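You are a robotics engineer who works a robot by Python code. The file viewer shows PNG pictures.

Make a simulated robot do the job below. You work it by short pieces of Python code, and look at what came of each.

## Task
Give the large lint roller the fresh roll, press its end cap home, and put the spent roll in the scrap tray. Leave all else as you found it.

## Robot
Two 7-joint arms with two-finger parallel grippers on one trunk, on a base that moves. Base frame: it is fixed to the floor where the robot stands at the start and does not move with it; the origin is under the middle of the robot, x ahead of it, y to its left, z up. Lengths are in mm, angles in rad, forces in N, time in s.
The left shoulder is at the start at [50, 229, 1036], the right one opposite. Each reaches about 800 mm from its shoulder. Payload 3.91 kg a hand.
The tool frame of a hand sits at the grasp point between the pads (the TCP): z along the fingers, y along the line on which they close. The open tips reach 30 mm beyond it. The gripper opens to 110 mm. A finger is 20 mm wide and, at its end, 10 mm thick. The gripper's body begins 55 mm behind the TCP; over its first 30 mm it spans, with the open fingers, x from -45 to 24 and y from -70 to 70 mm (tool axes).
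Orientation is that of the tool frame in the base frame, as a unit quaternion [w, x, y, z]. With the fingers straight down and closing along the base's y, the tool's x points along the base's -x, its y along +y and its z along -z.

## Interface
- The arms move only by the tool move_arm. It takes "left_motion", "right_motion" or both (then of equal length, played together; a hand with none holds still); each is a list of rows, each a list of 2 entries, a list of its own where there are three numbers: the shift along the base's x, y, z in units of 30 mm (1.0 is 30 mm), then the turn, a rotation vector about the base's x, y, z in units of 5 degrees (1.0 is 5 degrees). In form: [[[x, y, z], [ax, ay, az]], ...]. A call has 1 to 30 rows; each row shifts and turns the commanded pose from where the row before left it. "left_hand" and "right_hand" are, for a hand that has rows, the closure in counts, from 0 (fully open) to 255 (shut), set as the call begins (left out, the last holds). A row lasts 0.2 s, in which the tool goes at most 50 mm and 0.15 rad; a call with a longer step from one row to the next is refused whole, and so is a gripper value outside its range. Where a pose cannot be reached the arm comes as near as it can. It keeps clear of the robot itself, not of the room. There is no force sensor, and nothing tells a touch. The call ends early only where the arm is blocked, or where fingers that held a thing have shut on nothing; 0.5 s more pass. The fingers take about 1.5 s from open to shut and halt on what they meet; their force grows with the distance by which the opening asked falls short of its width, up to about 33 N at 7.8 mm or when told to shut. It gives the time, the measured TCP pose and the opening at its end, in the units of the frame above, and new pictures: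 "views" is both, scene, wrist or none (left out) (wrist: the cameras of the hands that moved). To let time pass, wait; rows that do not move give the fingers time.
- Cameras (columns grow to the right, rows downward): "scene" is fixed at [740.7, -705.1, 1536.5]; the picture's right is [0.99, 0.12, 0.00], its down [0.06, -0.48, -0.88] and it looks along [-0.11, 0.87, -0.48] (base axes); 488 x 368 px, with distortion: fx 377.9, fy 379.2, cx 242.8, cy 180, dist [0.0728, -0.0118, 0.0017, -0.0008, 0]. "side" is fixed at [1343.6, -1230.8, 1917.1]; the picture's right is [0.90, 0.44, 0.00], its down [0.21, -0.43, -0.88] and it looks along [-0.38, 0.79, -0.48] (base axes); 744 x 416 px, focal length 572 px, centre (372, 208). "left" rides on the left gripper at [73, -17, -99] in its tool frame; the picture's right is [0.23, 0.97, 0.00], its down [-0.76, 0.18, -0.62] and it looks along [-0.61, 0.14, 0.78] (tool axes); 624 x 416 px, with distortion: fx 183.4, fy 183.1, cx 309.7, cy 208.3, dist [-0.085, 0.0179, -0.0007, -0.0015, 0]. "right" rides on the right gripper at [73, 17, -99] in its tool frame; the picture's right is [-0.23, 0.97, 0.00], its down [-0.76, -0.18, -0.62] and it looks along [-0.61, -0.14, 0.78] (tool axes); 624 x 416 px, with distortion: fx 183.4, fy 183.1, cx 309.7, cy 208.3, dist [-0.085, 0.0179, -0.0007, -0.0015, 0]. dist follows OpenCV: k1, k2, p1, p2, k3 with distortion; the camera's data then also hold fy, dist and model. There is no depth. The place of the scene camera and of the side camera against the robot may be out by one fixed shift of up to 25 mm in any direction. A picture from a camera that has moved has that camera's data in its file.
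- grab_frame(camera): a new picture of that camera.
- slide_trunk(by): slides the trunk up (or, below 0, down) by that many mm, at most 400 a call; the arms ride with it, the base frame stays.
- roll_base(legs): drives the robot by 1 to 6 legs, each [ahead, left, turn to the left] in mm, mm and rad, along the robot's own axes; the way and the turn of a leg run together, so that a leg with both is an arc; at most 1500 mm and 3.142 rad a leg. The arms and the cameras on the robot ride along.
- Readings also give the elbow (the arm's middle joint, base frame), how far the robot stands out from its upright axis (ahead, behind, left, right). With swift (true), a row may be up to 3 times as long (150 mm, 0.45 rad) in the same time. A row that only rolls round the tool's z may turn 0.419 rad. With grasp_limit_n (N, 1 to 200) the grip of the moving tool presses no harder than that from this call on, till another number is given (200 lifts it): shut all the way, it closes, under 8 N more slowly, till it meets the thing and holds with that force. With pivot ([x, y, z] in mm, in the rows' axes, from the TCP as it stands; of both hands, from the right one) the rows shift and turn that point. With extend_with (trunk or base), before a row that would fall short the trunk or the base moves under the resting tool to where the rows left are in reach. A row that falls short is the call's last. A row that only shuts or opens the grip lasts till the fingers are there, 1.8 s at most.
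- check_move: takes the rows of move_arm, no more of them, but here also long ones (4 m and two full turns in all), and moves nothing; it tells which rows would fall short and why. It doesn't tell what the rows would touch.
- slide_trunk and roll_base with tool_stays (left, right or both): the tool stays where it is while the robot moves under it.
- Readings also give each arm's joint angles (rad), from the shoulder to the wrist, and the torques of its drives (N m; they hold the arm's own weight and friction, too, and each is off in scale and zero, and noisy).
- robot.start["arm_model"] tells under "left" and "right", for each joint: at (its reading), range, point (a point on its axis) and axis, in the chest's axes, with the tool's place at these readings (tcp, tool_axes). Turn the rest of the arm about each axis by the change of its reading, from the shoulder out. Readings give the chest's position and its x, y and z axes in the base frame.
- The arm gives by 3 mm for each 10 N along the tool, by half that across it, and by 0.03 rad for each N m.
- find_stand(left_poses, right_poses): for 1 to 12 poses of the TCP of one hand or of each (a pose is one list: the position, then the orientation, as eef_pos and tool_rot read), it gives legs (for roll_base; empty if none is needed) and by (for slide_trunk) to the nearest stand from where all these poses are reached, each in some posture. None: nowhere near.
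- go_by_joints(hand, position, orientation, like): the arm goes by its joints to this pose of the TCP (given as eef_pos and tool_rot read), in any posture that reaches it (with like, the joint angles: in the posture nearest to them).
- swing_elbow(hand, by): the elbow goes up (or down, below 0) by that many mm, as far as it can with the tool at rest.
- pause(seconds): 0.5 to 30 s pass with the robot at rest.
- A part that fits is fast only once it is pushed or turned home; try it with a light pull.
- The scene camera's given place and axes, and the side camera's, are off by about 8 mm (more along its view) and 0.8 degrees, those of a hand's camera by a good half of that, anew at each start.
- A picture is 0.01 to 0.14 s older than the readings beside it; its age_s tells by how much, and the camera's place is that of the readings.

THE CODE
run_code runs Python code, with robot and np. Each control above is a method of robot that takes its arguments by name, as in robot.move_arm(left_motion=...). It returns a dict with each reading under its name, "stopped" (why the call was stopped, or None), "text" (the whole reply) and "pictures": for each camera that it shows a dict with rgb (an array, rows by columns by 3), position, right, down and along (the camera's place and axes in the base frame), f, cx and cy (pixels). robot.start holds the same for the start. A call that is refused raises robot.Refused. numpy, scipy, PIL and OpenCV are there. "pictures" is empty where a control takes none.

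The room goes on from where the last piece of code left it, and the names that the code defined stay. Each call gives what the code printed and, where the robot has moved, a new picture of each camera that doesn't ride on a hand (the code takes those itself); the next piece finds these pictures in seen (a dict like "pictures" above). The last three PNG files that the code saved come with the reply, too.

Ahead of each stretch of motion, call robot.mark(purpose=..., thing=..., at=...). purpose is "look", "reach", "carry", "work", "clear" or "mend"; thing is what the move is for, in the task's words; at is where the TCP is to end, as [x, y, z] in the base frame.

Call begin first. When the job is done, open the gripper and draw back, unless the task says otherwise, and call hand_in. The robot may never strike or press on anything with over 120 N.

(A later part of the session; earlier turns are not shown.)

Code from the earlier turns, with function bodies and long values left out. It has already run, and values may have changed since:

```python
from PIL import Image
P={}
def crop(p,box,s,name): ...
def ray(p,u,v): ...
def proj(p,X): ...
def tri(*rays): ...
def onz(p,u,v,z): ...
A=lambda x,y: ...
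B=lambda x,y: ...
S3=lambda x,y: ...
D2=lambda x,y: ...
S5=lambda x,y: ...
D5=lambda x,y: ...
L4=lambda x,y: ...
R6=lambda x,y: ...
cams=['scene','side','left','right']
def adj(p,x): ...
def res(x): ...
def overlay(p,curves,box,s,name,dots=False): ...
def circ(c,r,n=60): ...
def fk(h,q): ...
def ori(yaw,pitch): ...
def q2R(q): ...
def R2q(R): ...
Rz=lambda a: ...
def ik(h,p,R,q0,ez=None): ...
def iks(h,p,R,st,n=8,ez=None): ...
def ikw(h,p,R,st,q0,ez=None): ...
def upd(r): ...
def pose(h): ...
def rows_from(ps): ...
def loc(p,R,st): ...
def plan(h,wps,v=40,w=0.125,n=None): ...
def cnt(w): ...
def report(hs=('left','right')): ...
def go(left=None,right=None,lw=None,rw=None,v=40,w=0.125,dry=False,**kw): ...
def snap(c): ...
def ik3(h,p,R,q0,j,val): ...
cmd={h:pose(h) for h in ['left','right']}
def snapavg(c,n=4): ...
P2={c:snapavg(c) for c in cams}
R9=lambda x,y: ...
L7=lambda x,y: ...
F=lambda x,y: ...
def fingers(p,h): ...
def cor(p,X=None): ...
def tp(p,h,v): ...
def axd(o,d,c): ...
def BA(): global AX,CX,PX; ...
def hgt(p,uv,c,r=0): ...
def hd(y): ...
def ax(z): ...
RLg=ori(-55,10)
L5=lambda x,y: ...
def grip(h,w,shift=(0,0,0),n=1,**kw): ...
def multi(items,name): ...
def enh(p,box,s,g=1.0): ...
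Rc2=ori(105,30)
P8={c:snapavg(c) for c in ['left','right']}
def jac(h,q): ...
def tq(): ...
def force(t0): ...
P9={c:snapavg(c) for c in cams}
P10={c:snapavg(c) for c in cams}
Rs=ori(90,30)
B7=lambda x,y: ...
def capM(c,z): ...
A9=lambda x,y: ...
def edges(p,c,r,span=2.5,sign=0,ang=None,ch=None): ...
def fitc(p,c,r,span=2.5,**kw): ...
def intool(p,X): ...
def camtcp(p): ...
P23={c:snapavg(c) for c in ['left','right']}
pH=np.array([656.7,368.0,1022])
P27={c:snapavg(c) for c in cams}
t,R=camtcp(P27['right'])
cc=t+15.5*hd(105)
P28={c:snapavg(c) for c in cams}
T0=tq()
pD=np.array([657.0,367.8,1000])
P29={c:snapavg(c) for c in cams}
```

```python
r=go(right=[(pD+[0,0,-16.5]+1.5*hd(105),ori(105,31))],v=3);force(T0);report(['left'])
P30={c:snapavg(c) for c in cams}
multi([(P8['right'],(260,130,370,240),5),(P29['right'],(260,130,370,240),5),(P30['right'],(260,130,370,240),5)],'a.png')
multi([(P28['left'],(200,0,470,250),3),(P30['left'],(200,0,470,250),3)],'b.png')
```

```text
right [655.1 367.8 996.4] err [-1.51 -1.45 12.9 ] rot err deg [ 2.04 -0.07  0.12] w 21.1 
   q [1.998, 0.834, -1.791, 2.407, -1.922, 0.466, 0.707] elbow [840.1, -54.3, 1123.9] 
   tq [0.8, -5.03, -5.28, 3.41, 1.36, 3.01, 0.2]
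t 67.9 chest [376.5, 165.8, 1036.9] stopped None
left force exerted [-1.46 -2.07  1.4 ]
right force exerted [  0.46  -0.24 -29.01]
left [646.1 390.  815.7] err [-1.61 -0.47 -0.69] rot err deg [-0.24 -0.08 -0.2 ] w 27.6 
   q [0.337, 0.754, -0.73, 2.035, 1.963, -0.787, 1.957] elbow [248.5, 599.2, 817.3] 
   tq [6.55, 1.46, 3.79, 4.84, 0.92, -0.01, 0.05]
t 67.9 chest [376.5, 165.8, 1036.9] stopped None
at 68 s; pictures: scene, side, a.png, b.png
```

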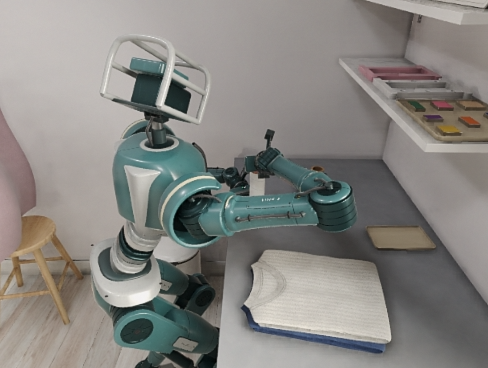

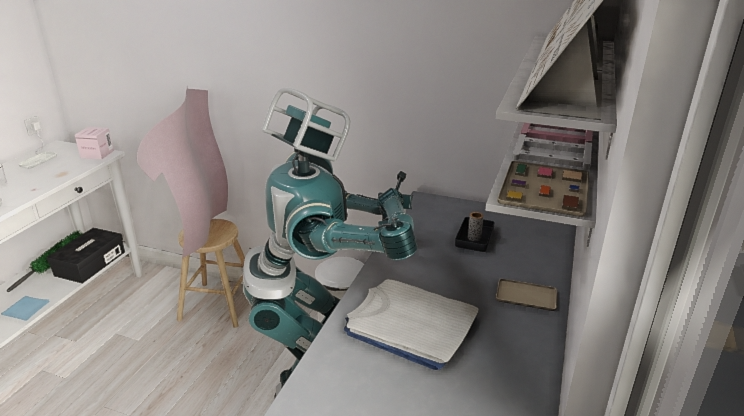

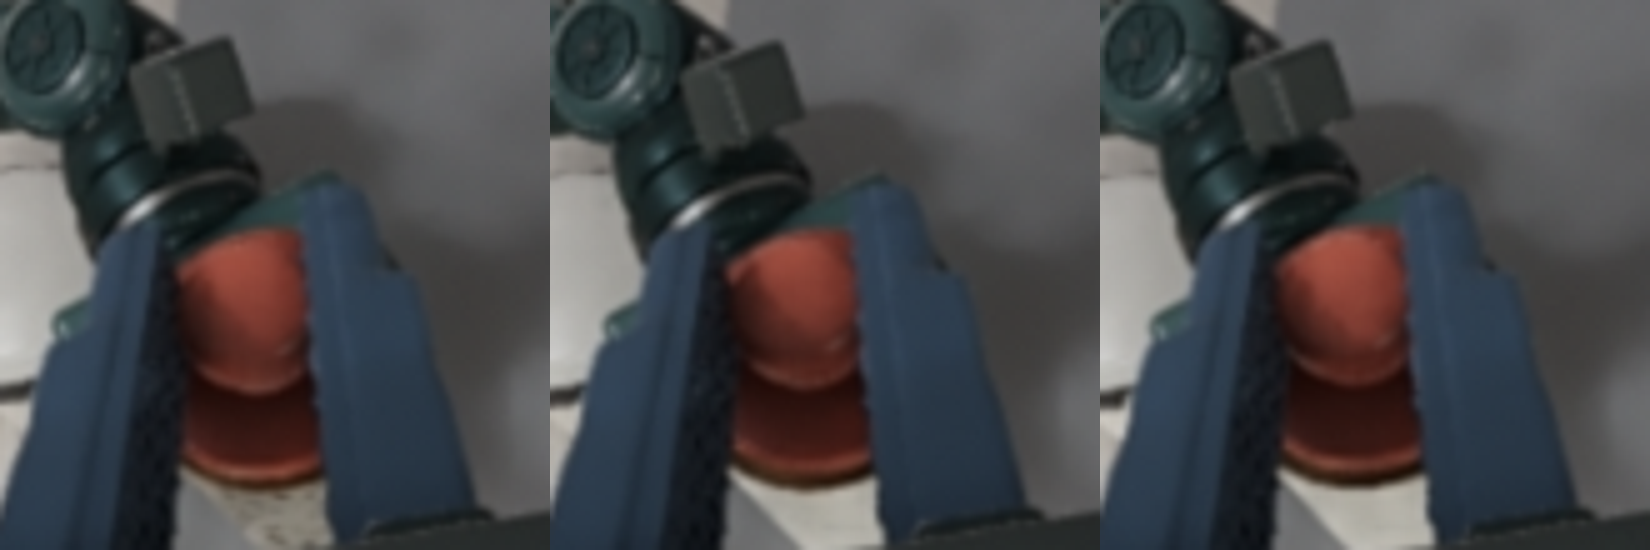

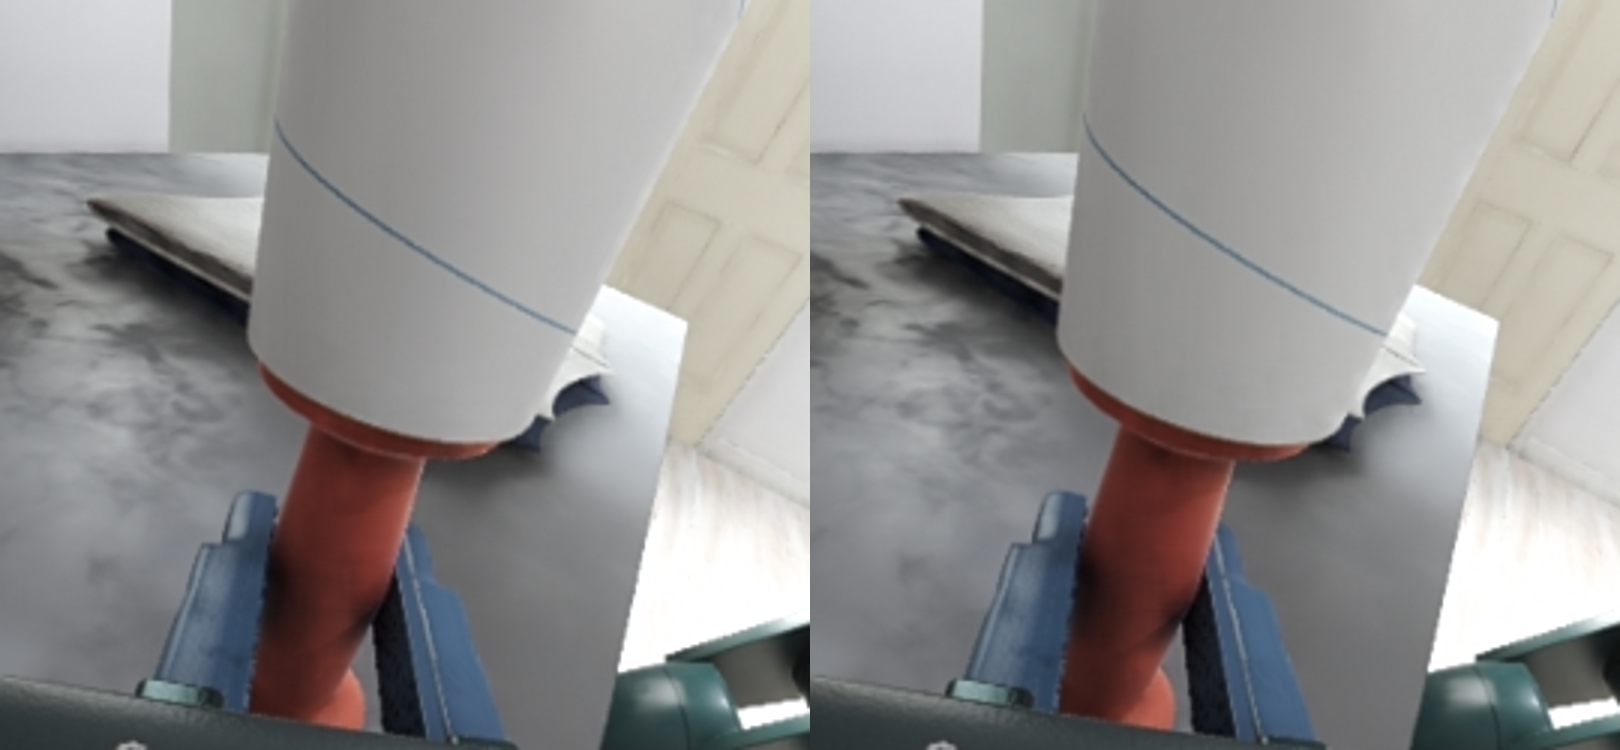

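```python
r=go(right=[(pD+[0,0,0.3],Rc2)],v=4);force(T0);report(['left'])
P31={c:snapavg(c) for c in cams}
multi([(P28['right'],(280,190,350,240),8),(P30['right'],(280,190,350,240),8),(P31['right'],(280,190,350,240),8)],'a.png')
multi([(P28['left'],(200,0,470,250),3),(P31['left'],(200,0,470,250),3)],'b.png')
```

```text
right [656.  368.  998.9] err [-1.   0.2 -1.4] rot err deg [-0.15 -0.16  0.03] w 21.1 
   q [2.021, 0.833, -1.787, 2.4, -1.847, 0.476, 0.663] elbow [841.3, -57.4, 1126.8] 
   tq [11.92, -0.8, 7.06, -1.05, -0.21, -1.66, 0.19]
t 69.9 chest [376.7, 166.2, 1036.1] stopped None
left force exerted [ 0.49  0.69 -4.67]
right force exerted [ 0.03 -1.99  7.08]
left [647.6 389.4 818.7] err [-0.11 -1.07  2.31] rot err deg [-0.27  0.04 -0.3 ] w 27.6 
   q [0.344, 0.756, -0.731, 2.042, 1.96, -0.785, 1.97] elbow [247.4, 603.9, 820.0] 
   tq [5.06, 3.94, 3.16, 2.35, -0.04, 0.19, -0.02]
t 69.9 chest [376.7, 166.2, 1036.1] stopped None
at 70 s; pictures: scene, side, a.png, b.png
```

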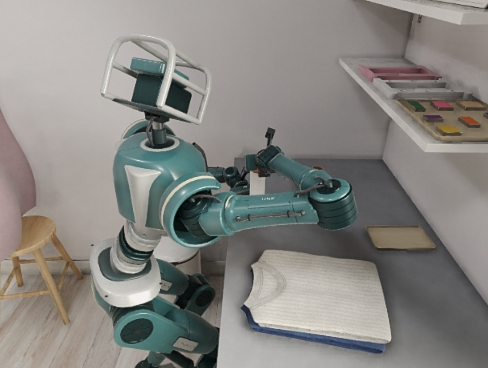

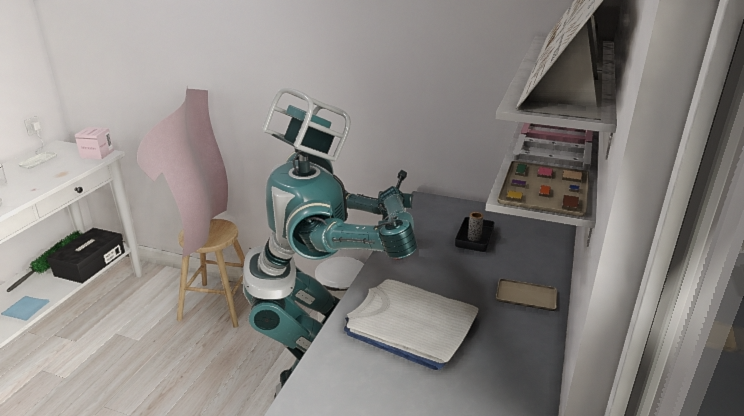

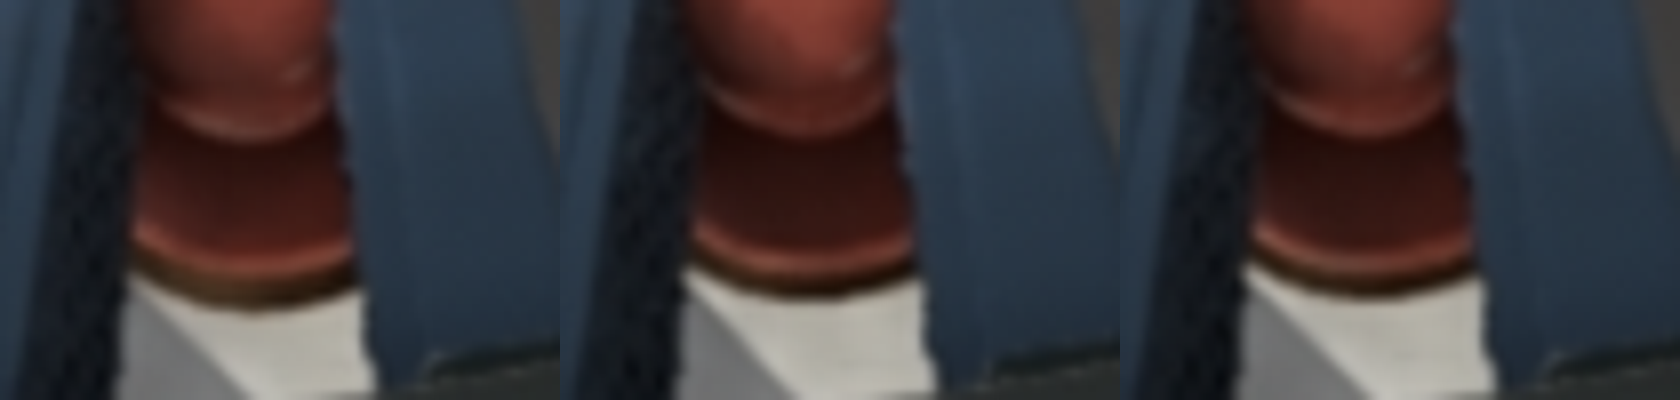

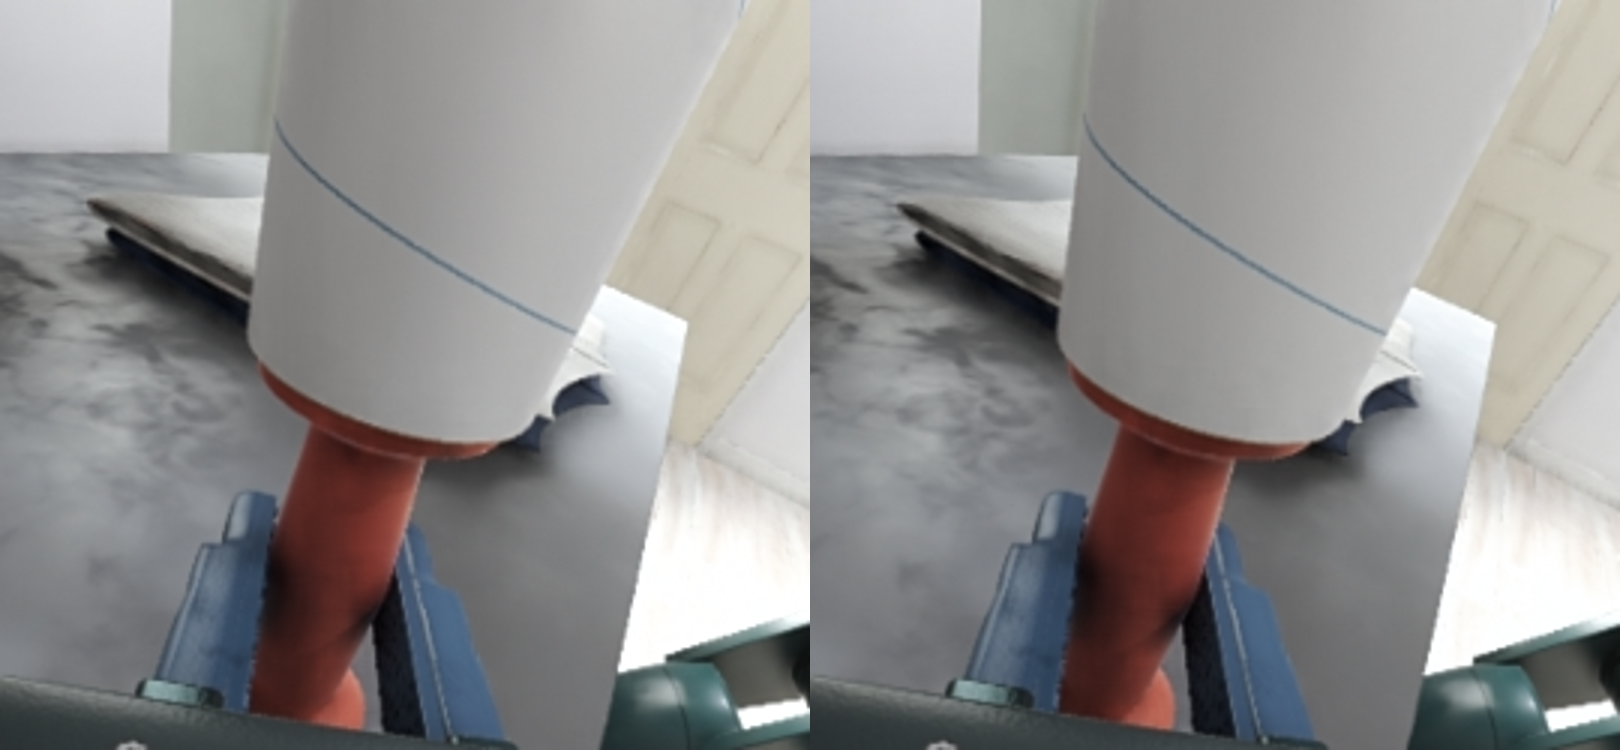

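```python
robot.mark(purpose='clear',thing='end cap',at=[690,295,1075])
r=go(right=[(pD+[-0.6,0.3,-4.2],Rc2)],v=2.5);force(T0);report(['left'])
grip('right',50,n=1)
r=go(right=[((660,360,1030),Rc2),((690,300,1075),ori(108,35))],v=25);report(['left'])
P32={c:snapavg(c) for c in cams}
Image.fromarray(np.hstack([enh(P2['right'],(260,80,360,200),8,1),enh(P32['right'],(260,110,360,230),8,1)])).save('a.png')
multi([(P28['left'],(200,0,470,250),3),(P32['left'],(200,0,470,250),3)],'b.png')
```

```text
right [656.6 367.7 995.5] err [ 0.2 -0.4 -0.3] rot err deg [ 0.13 -0.05  0.07] w 21.1 
   q [2.009, 0.834, -1.787, 2.402, -1.866, 0.476, 0.67] elbow [843.1, -54.7, 1125.4] 
   tq [8.47, -0.38, 4.1, 0.09, -0.05, -0.51, 0.14]
t 71.2 chest [376.6, 166.1, 1036.1] stopped None
left force exerted [-0.28  0.5   0.48]
right force exerted [ 1.19 -3.12 -0.65]
left [647.  389.3 815.3] err [-0.71 -1.17 -1.09] rot err deg [-0.06  0.1  -0.3 ] w 27.6 
   q [0.34, 0.754, -0.733, 2.039, 1.96, -0.787, 1.965] elbow [246.4, 601.9, 821.2] 
   tq [6.92, 2.8, 4.28, 3.86, 0.64, 0.39, 0.02]
t 71.2 chest [376.6, 166.1, 1036.1] stopped None
right [656.6 367.6 995.5] err [ 0.2 -0.5 -0.3] rot err deg [-0.09 -0.08  0.07] w 50.4 
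   q [2.009, 0.834, -1.787, 2.403, -1.866, 0.476, 0.67] elbow [843.1, -54.7, 1125.4] 
   tq [9.79, -0.74, 4.82, -0.35, -0.06, -0.83, 0.09]
t 72.7 chest [376.6, 166.2, 1036.1] stopped None
right [ 689.1  300.4 1076.4] err [-0.9  0.4  1.4] rot err deg [-0.27  0.1   0.06] w 50.4 
   q [2.131, 1.086, -1.576, 2.318, -1.04, 0.789, 0.003] elbow [815.1, -132.1, 1120.4] 
   tq [7.45, -2.94, 4.12, -1.27, 0.0, -1.04, 0.16]
t 74.6 chest [376.6, 166.2, 1036.5] stopped None
left [647.1 389.4 815.3] err [-0.61 -1.07 -1.09] rot err deg [-0.2  -0.01 -0.23] w 27.6 
   q [0.339, 0.754, -0.731, 2.037, 1.96, -0.787, 1.962] elbow [250.3, 599.6, 816.9] 
   tq [6.76, 2.86, 4.11, 4.04, 0.58, 0.37, 0.09]
t 74.6 chest [376.6, 166.2, 1036.5] stopped None
at 75 s; pictures: scene, side, a.png, b.png
```

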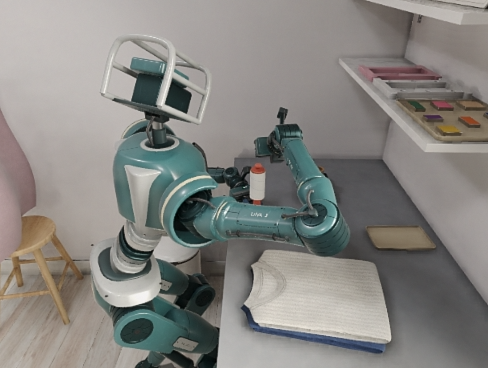

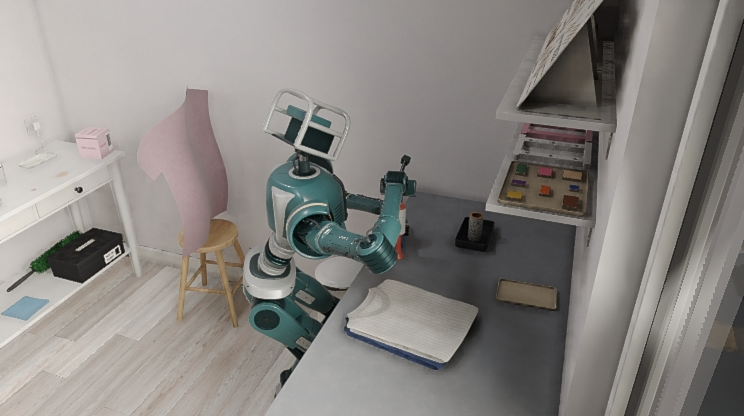

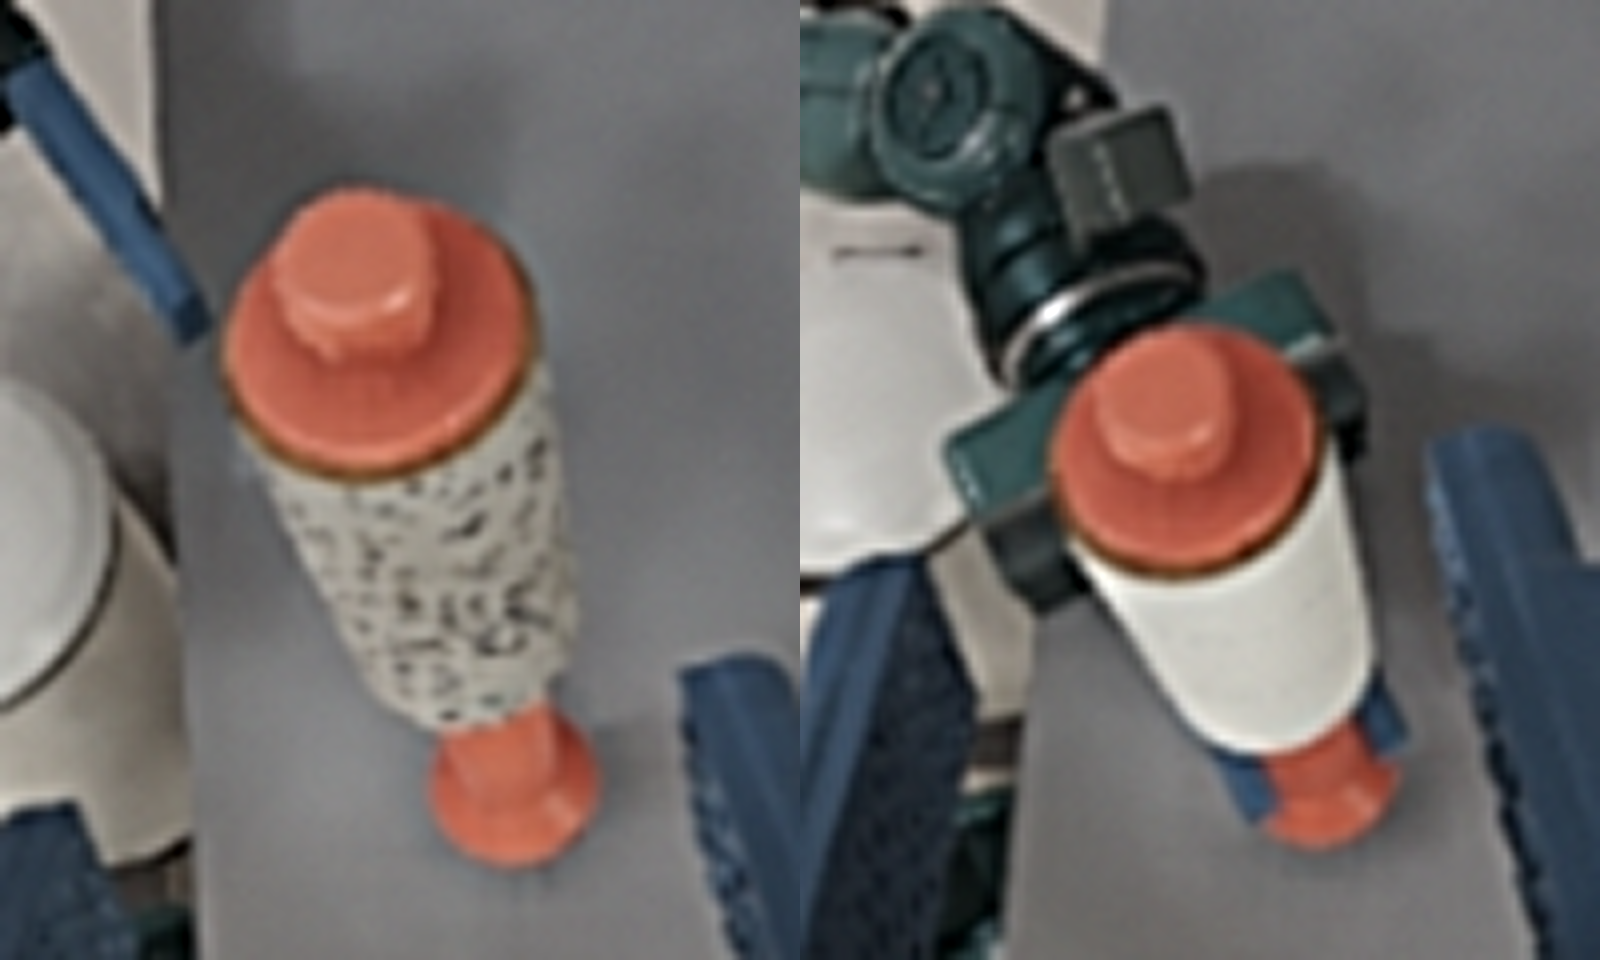

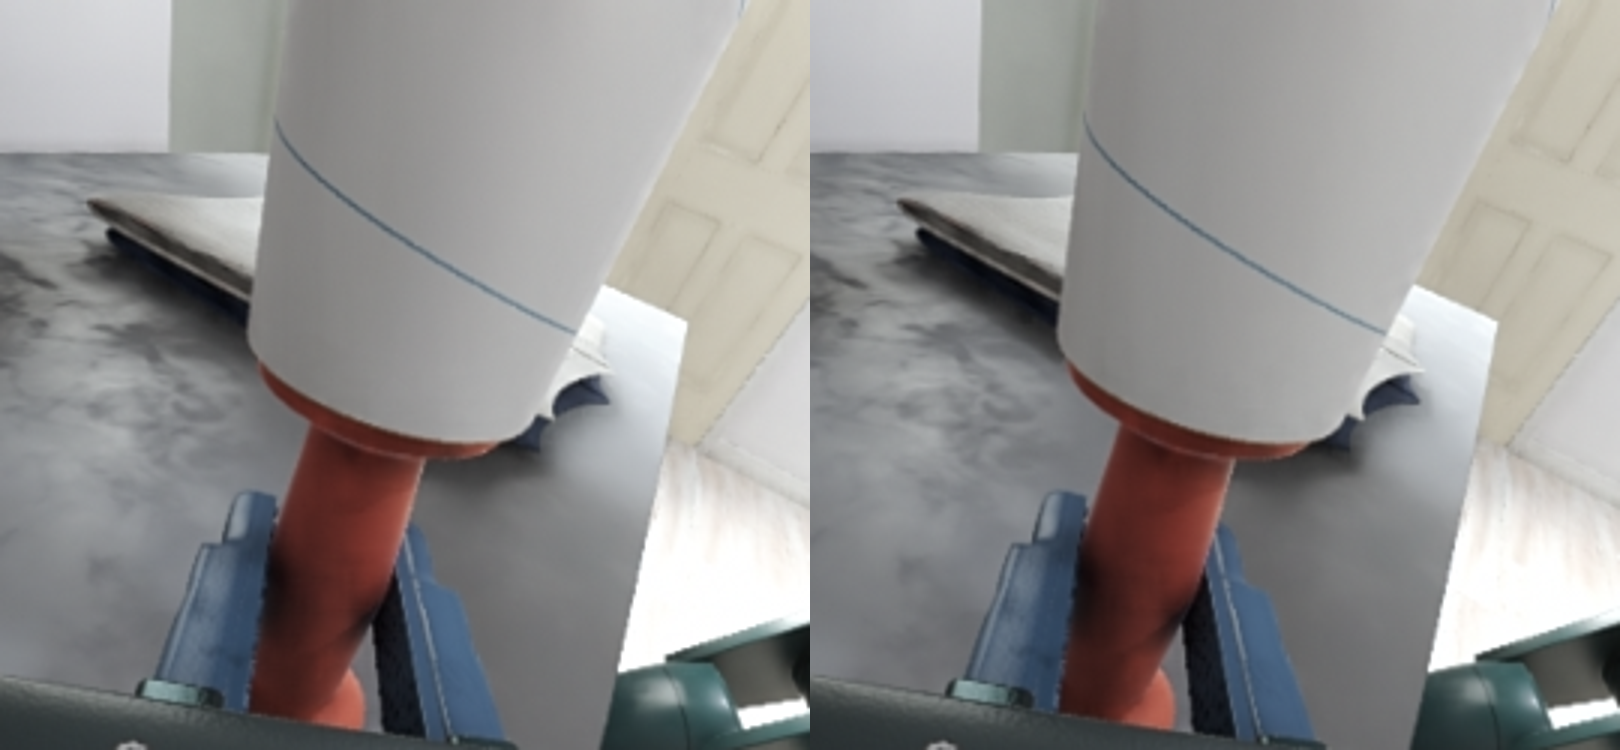

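```python
pE=cmd['left'][0]-150*RLg[:,2]+[0,0,25]
robot.mark(purpose='clear',thing='lint roller handle',at=pE.tolist())
grip('left',75,n=1)
r=go(left=[(cmd['left'][0]-70*RLg[:,2],RLg),(pE,RLg)],v=28,lw=110)
P33={c:snapavg(c) for c in cams}
multi([(P['scene'],(220,140,460,368),3.3),(P33['scene'],(220,140,460,368),3.3)],'a.png')
crop(P33['left'],(0,0,624,300),2.2,'b.png');crop(P33['right'],(0,0,624,300),2.2,'c.png')
```

```text
left [647.1 389.4 815.4] err [-0.61 -1.07 -0.99] rot err deg [-0.15  0.05 -0.05] w 74.3 
   q [0.339, 0.754, -0.731, 2.037, 1.96, -0.787, 1.962] elbow [250.3, 599.6, 816.9] 
   tq [6.31, 2.72, 4.06, 3.86, 0.59, 0.35, 0.03]
t 75.5 chest [376.6, 166.1, 1036.5] stopped None
left [563.  511.5 866.5] err [ 0.02  0.03 -0.94] rot err deg [-0.15  0.05 -0.05] w 109.5 
   q [0.106, 1.108, -0.305, 2.026, 2.424, -1.051, 1.726] elbow [159.9, 629.6, 893.7] 
   tq [5.65, 6.47, 4.7, 2.14, 0.75, 0.05, 0.08]
t 78.2 chest [376.7, 166.2, 1036.5] stopped None
at 78 s; pictures: scene, side, a.png, b.png, c.png
```

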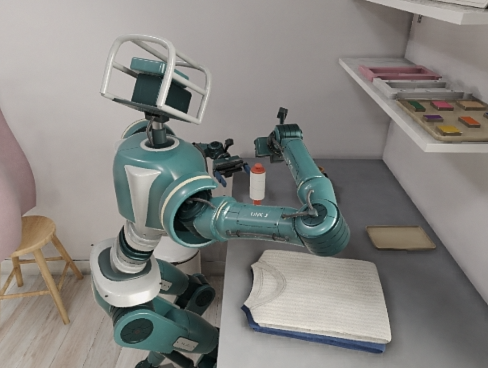

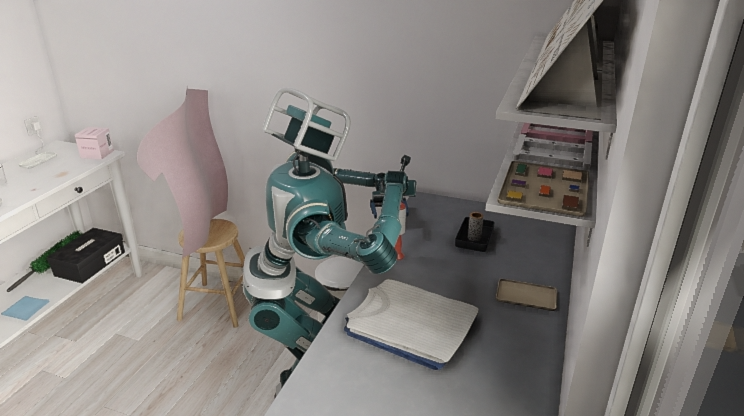

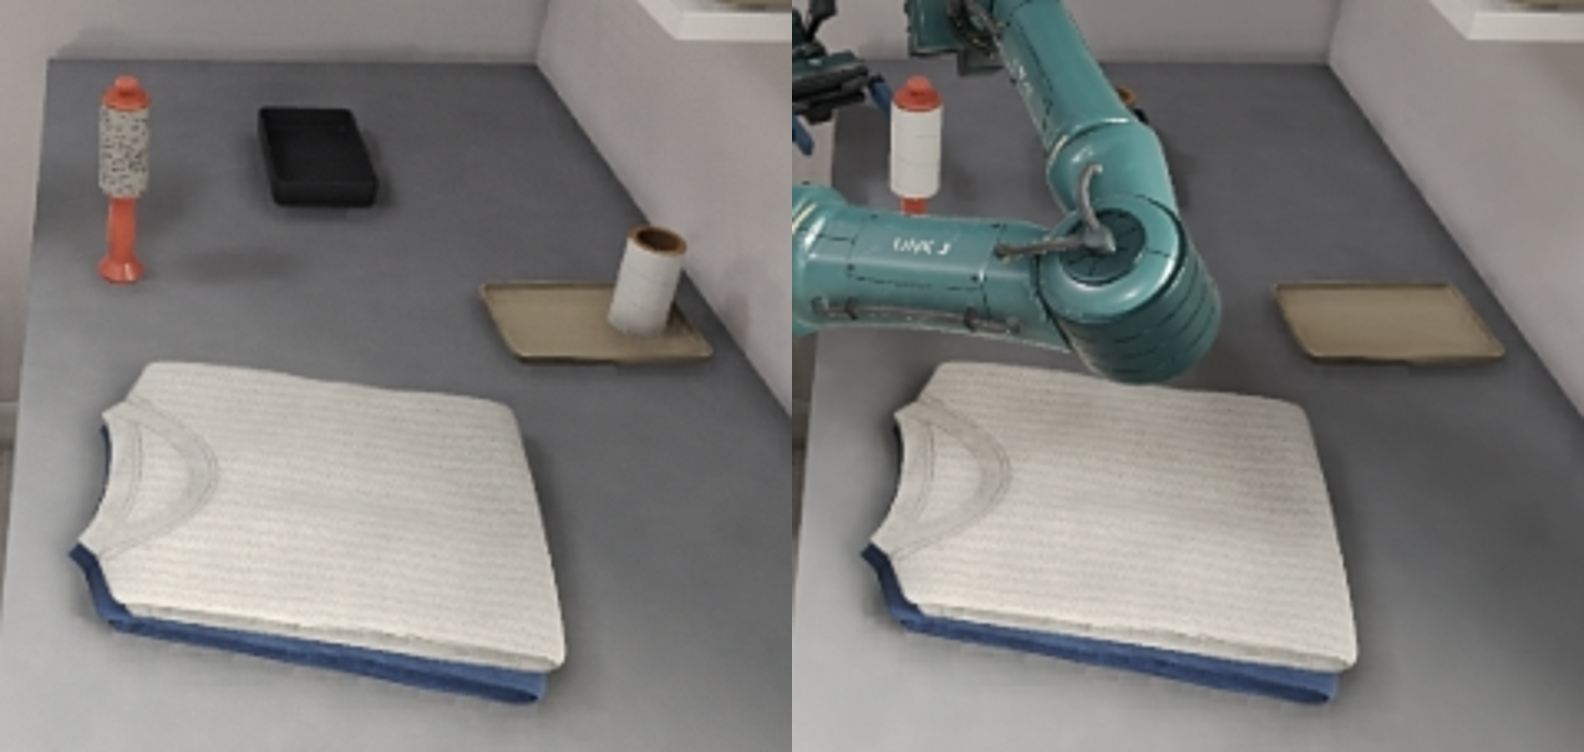

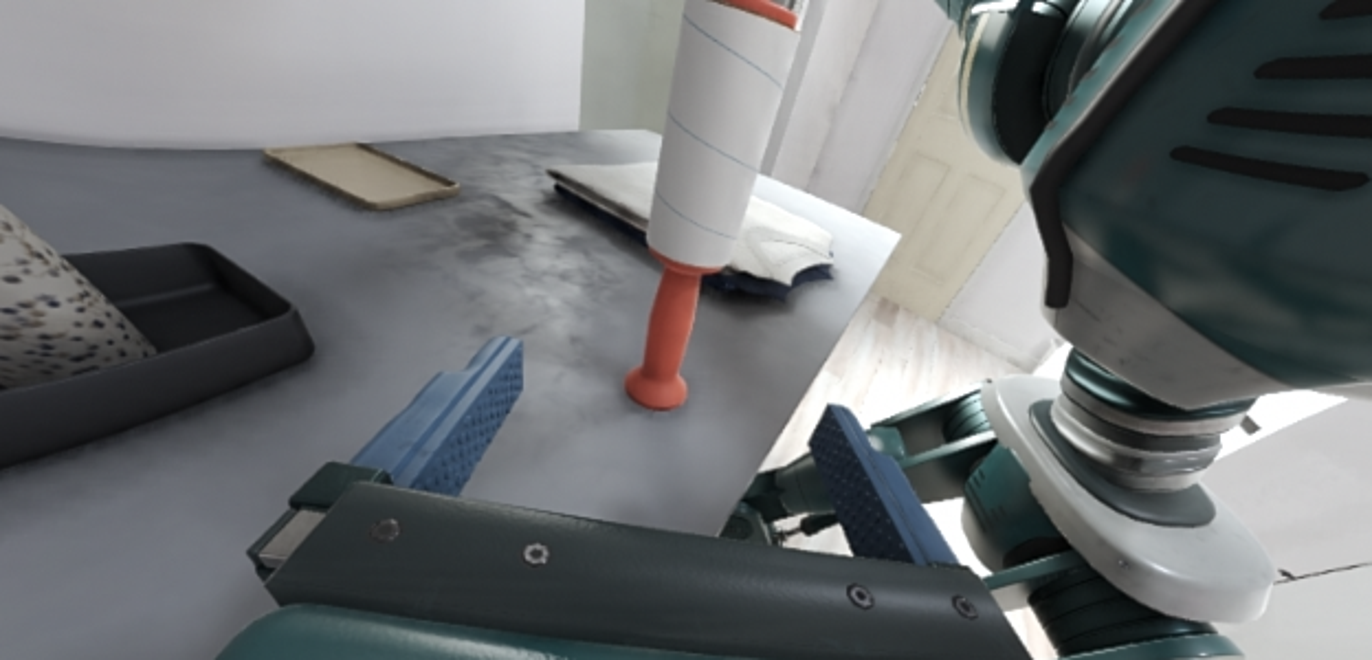

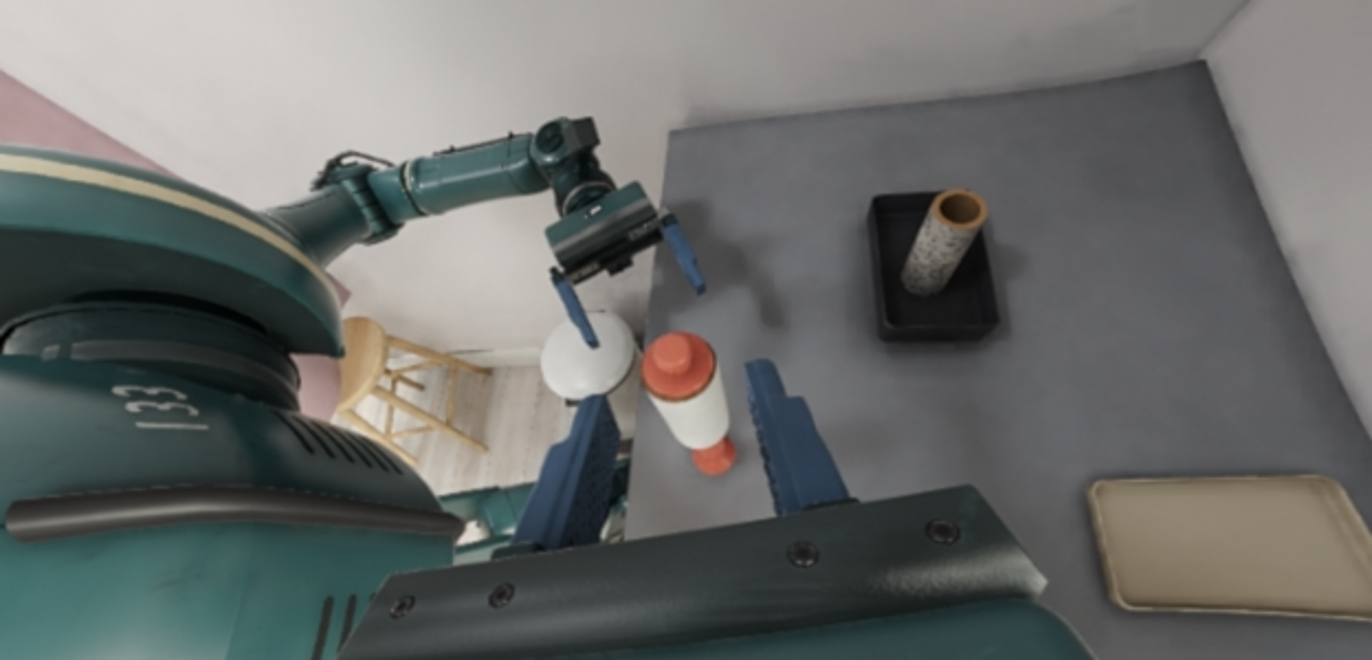

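Request:
hand_in()

```text
Handed in.
```

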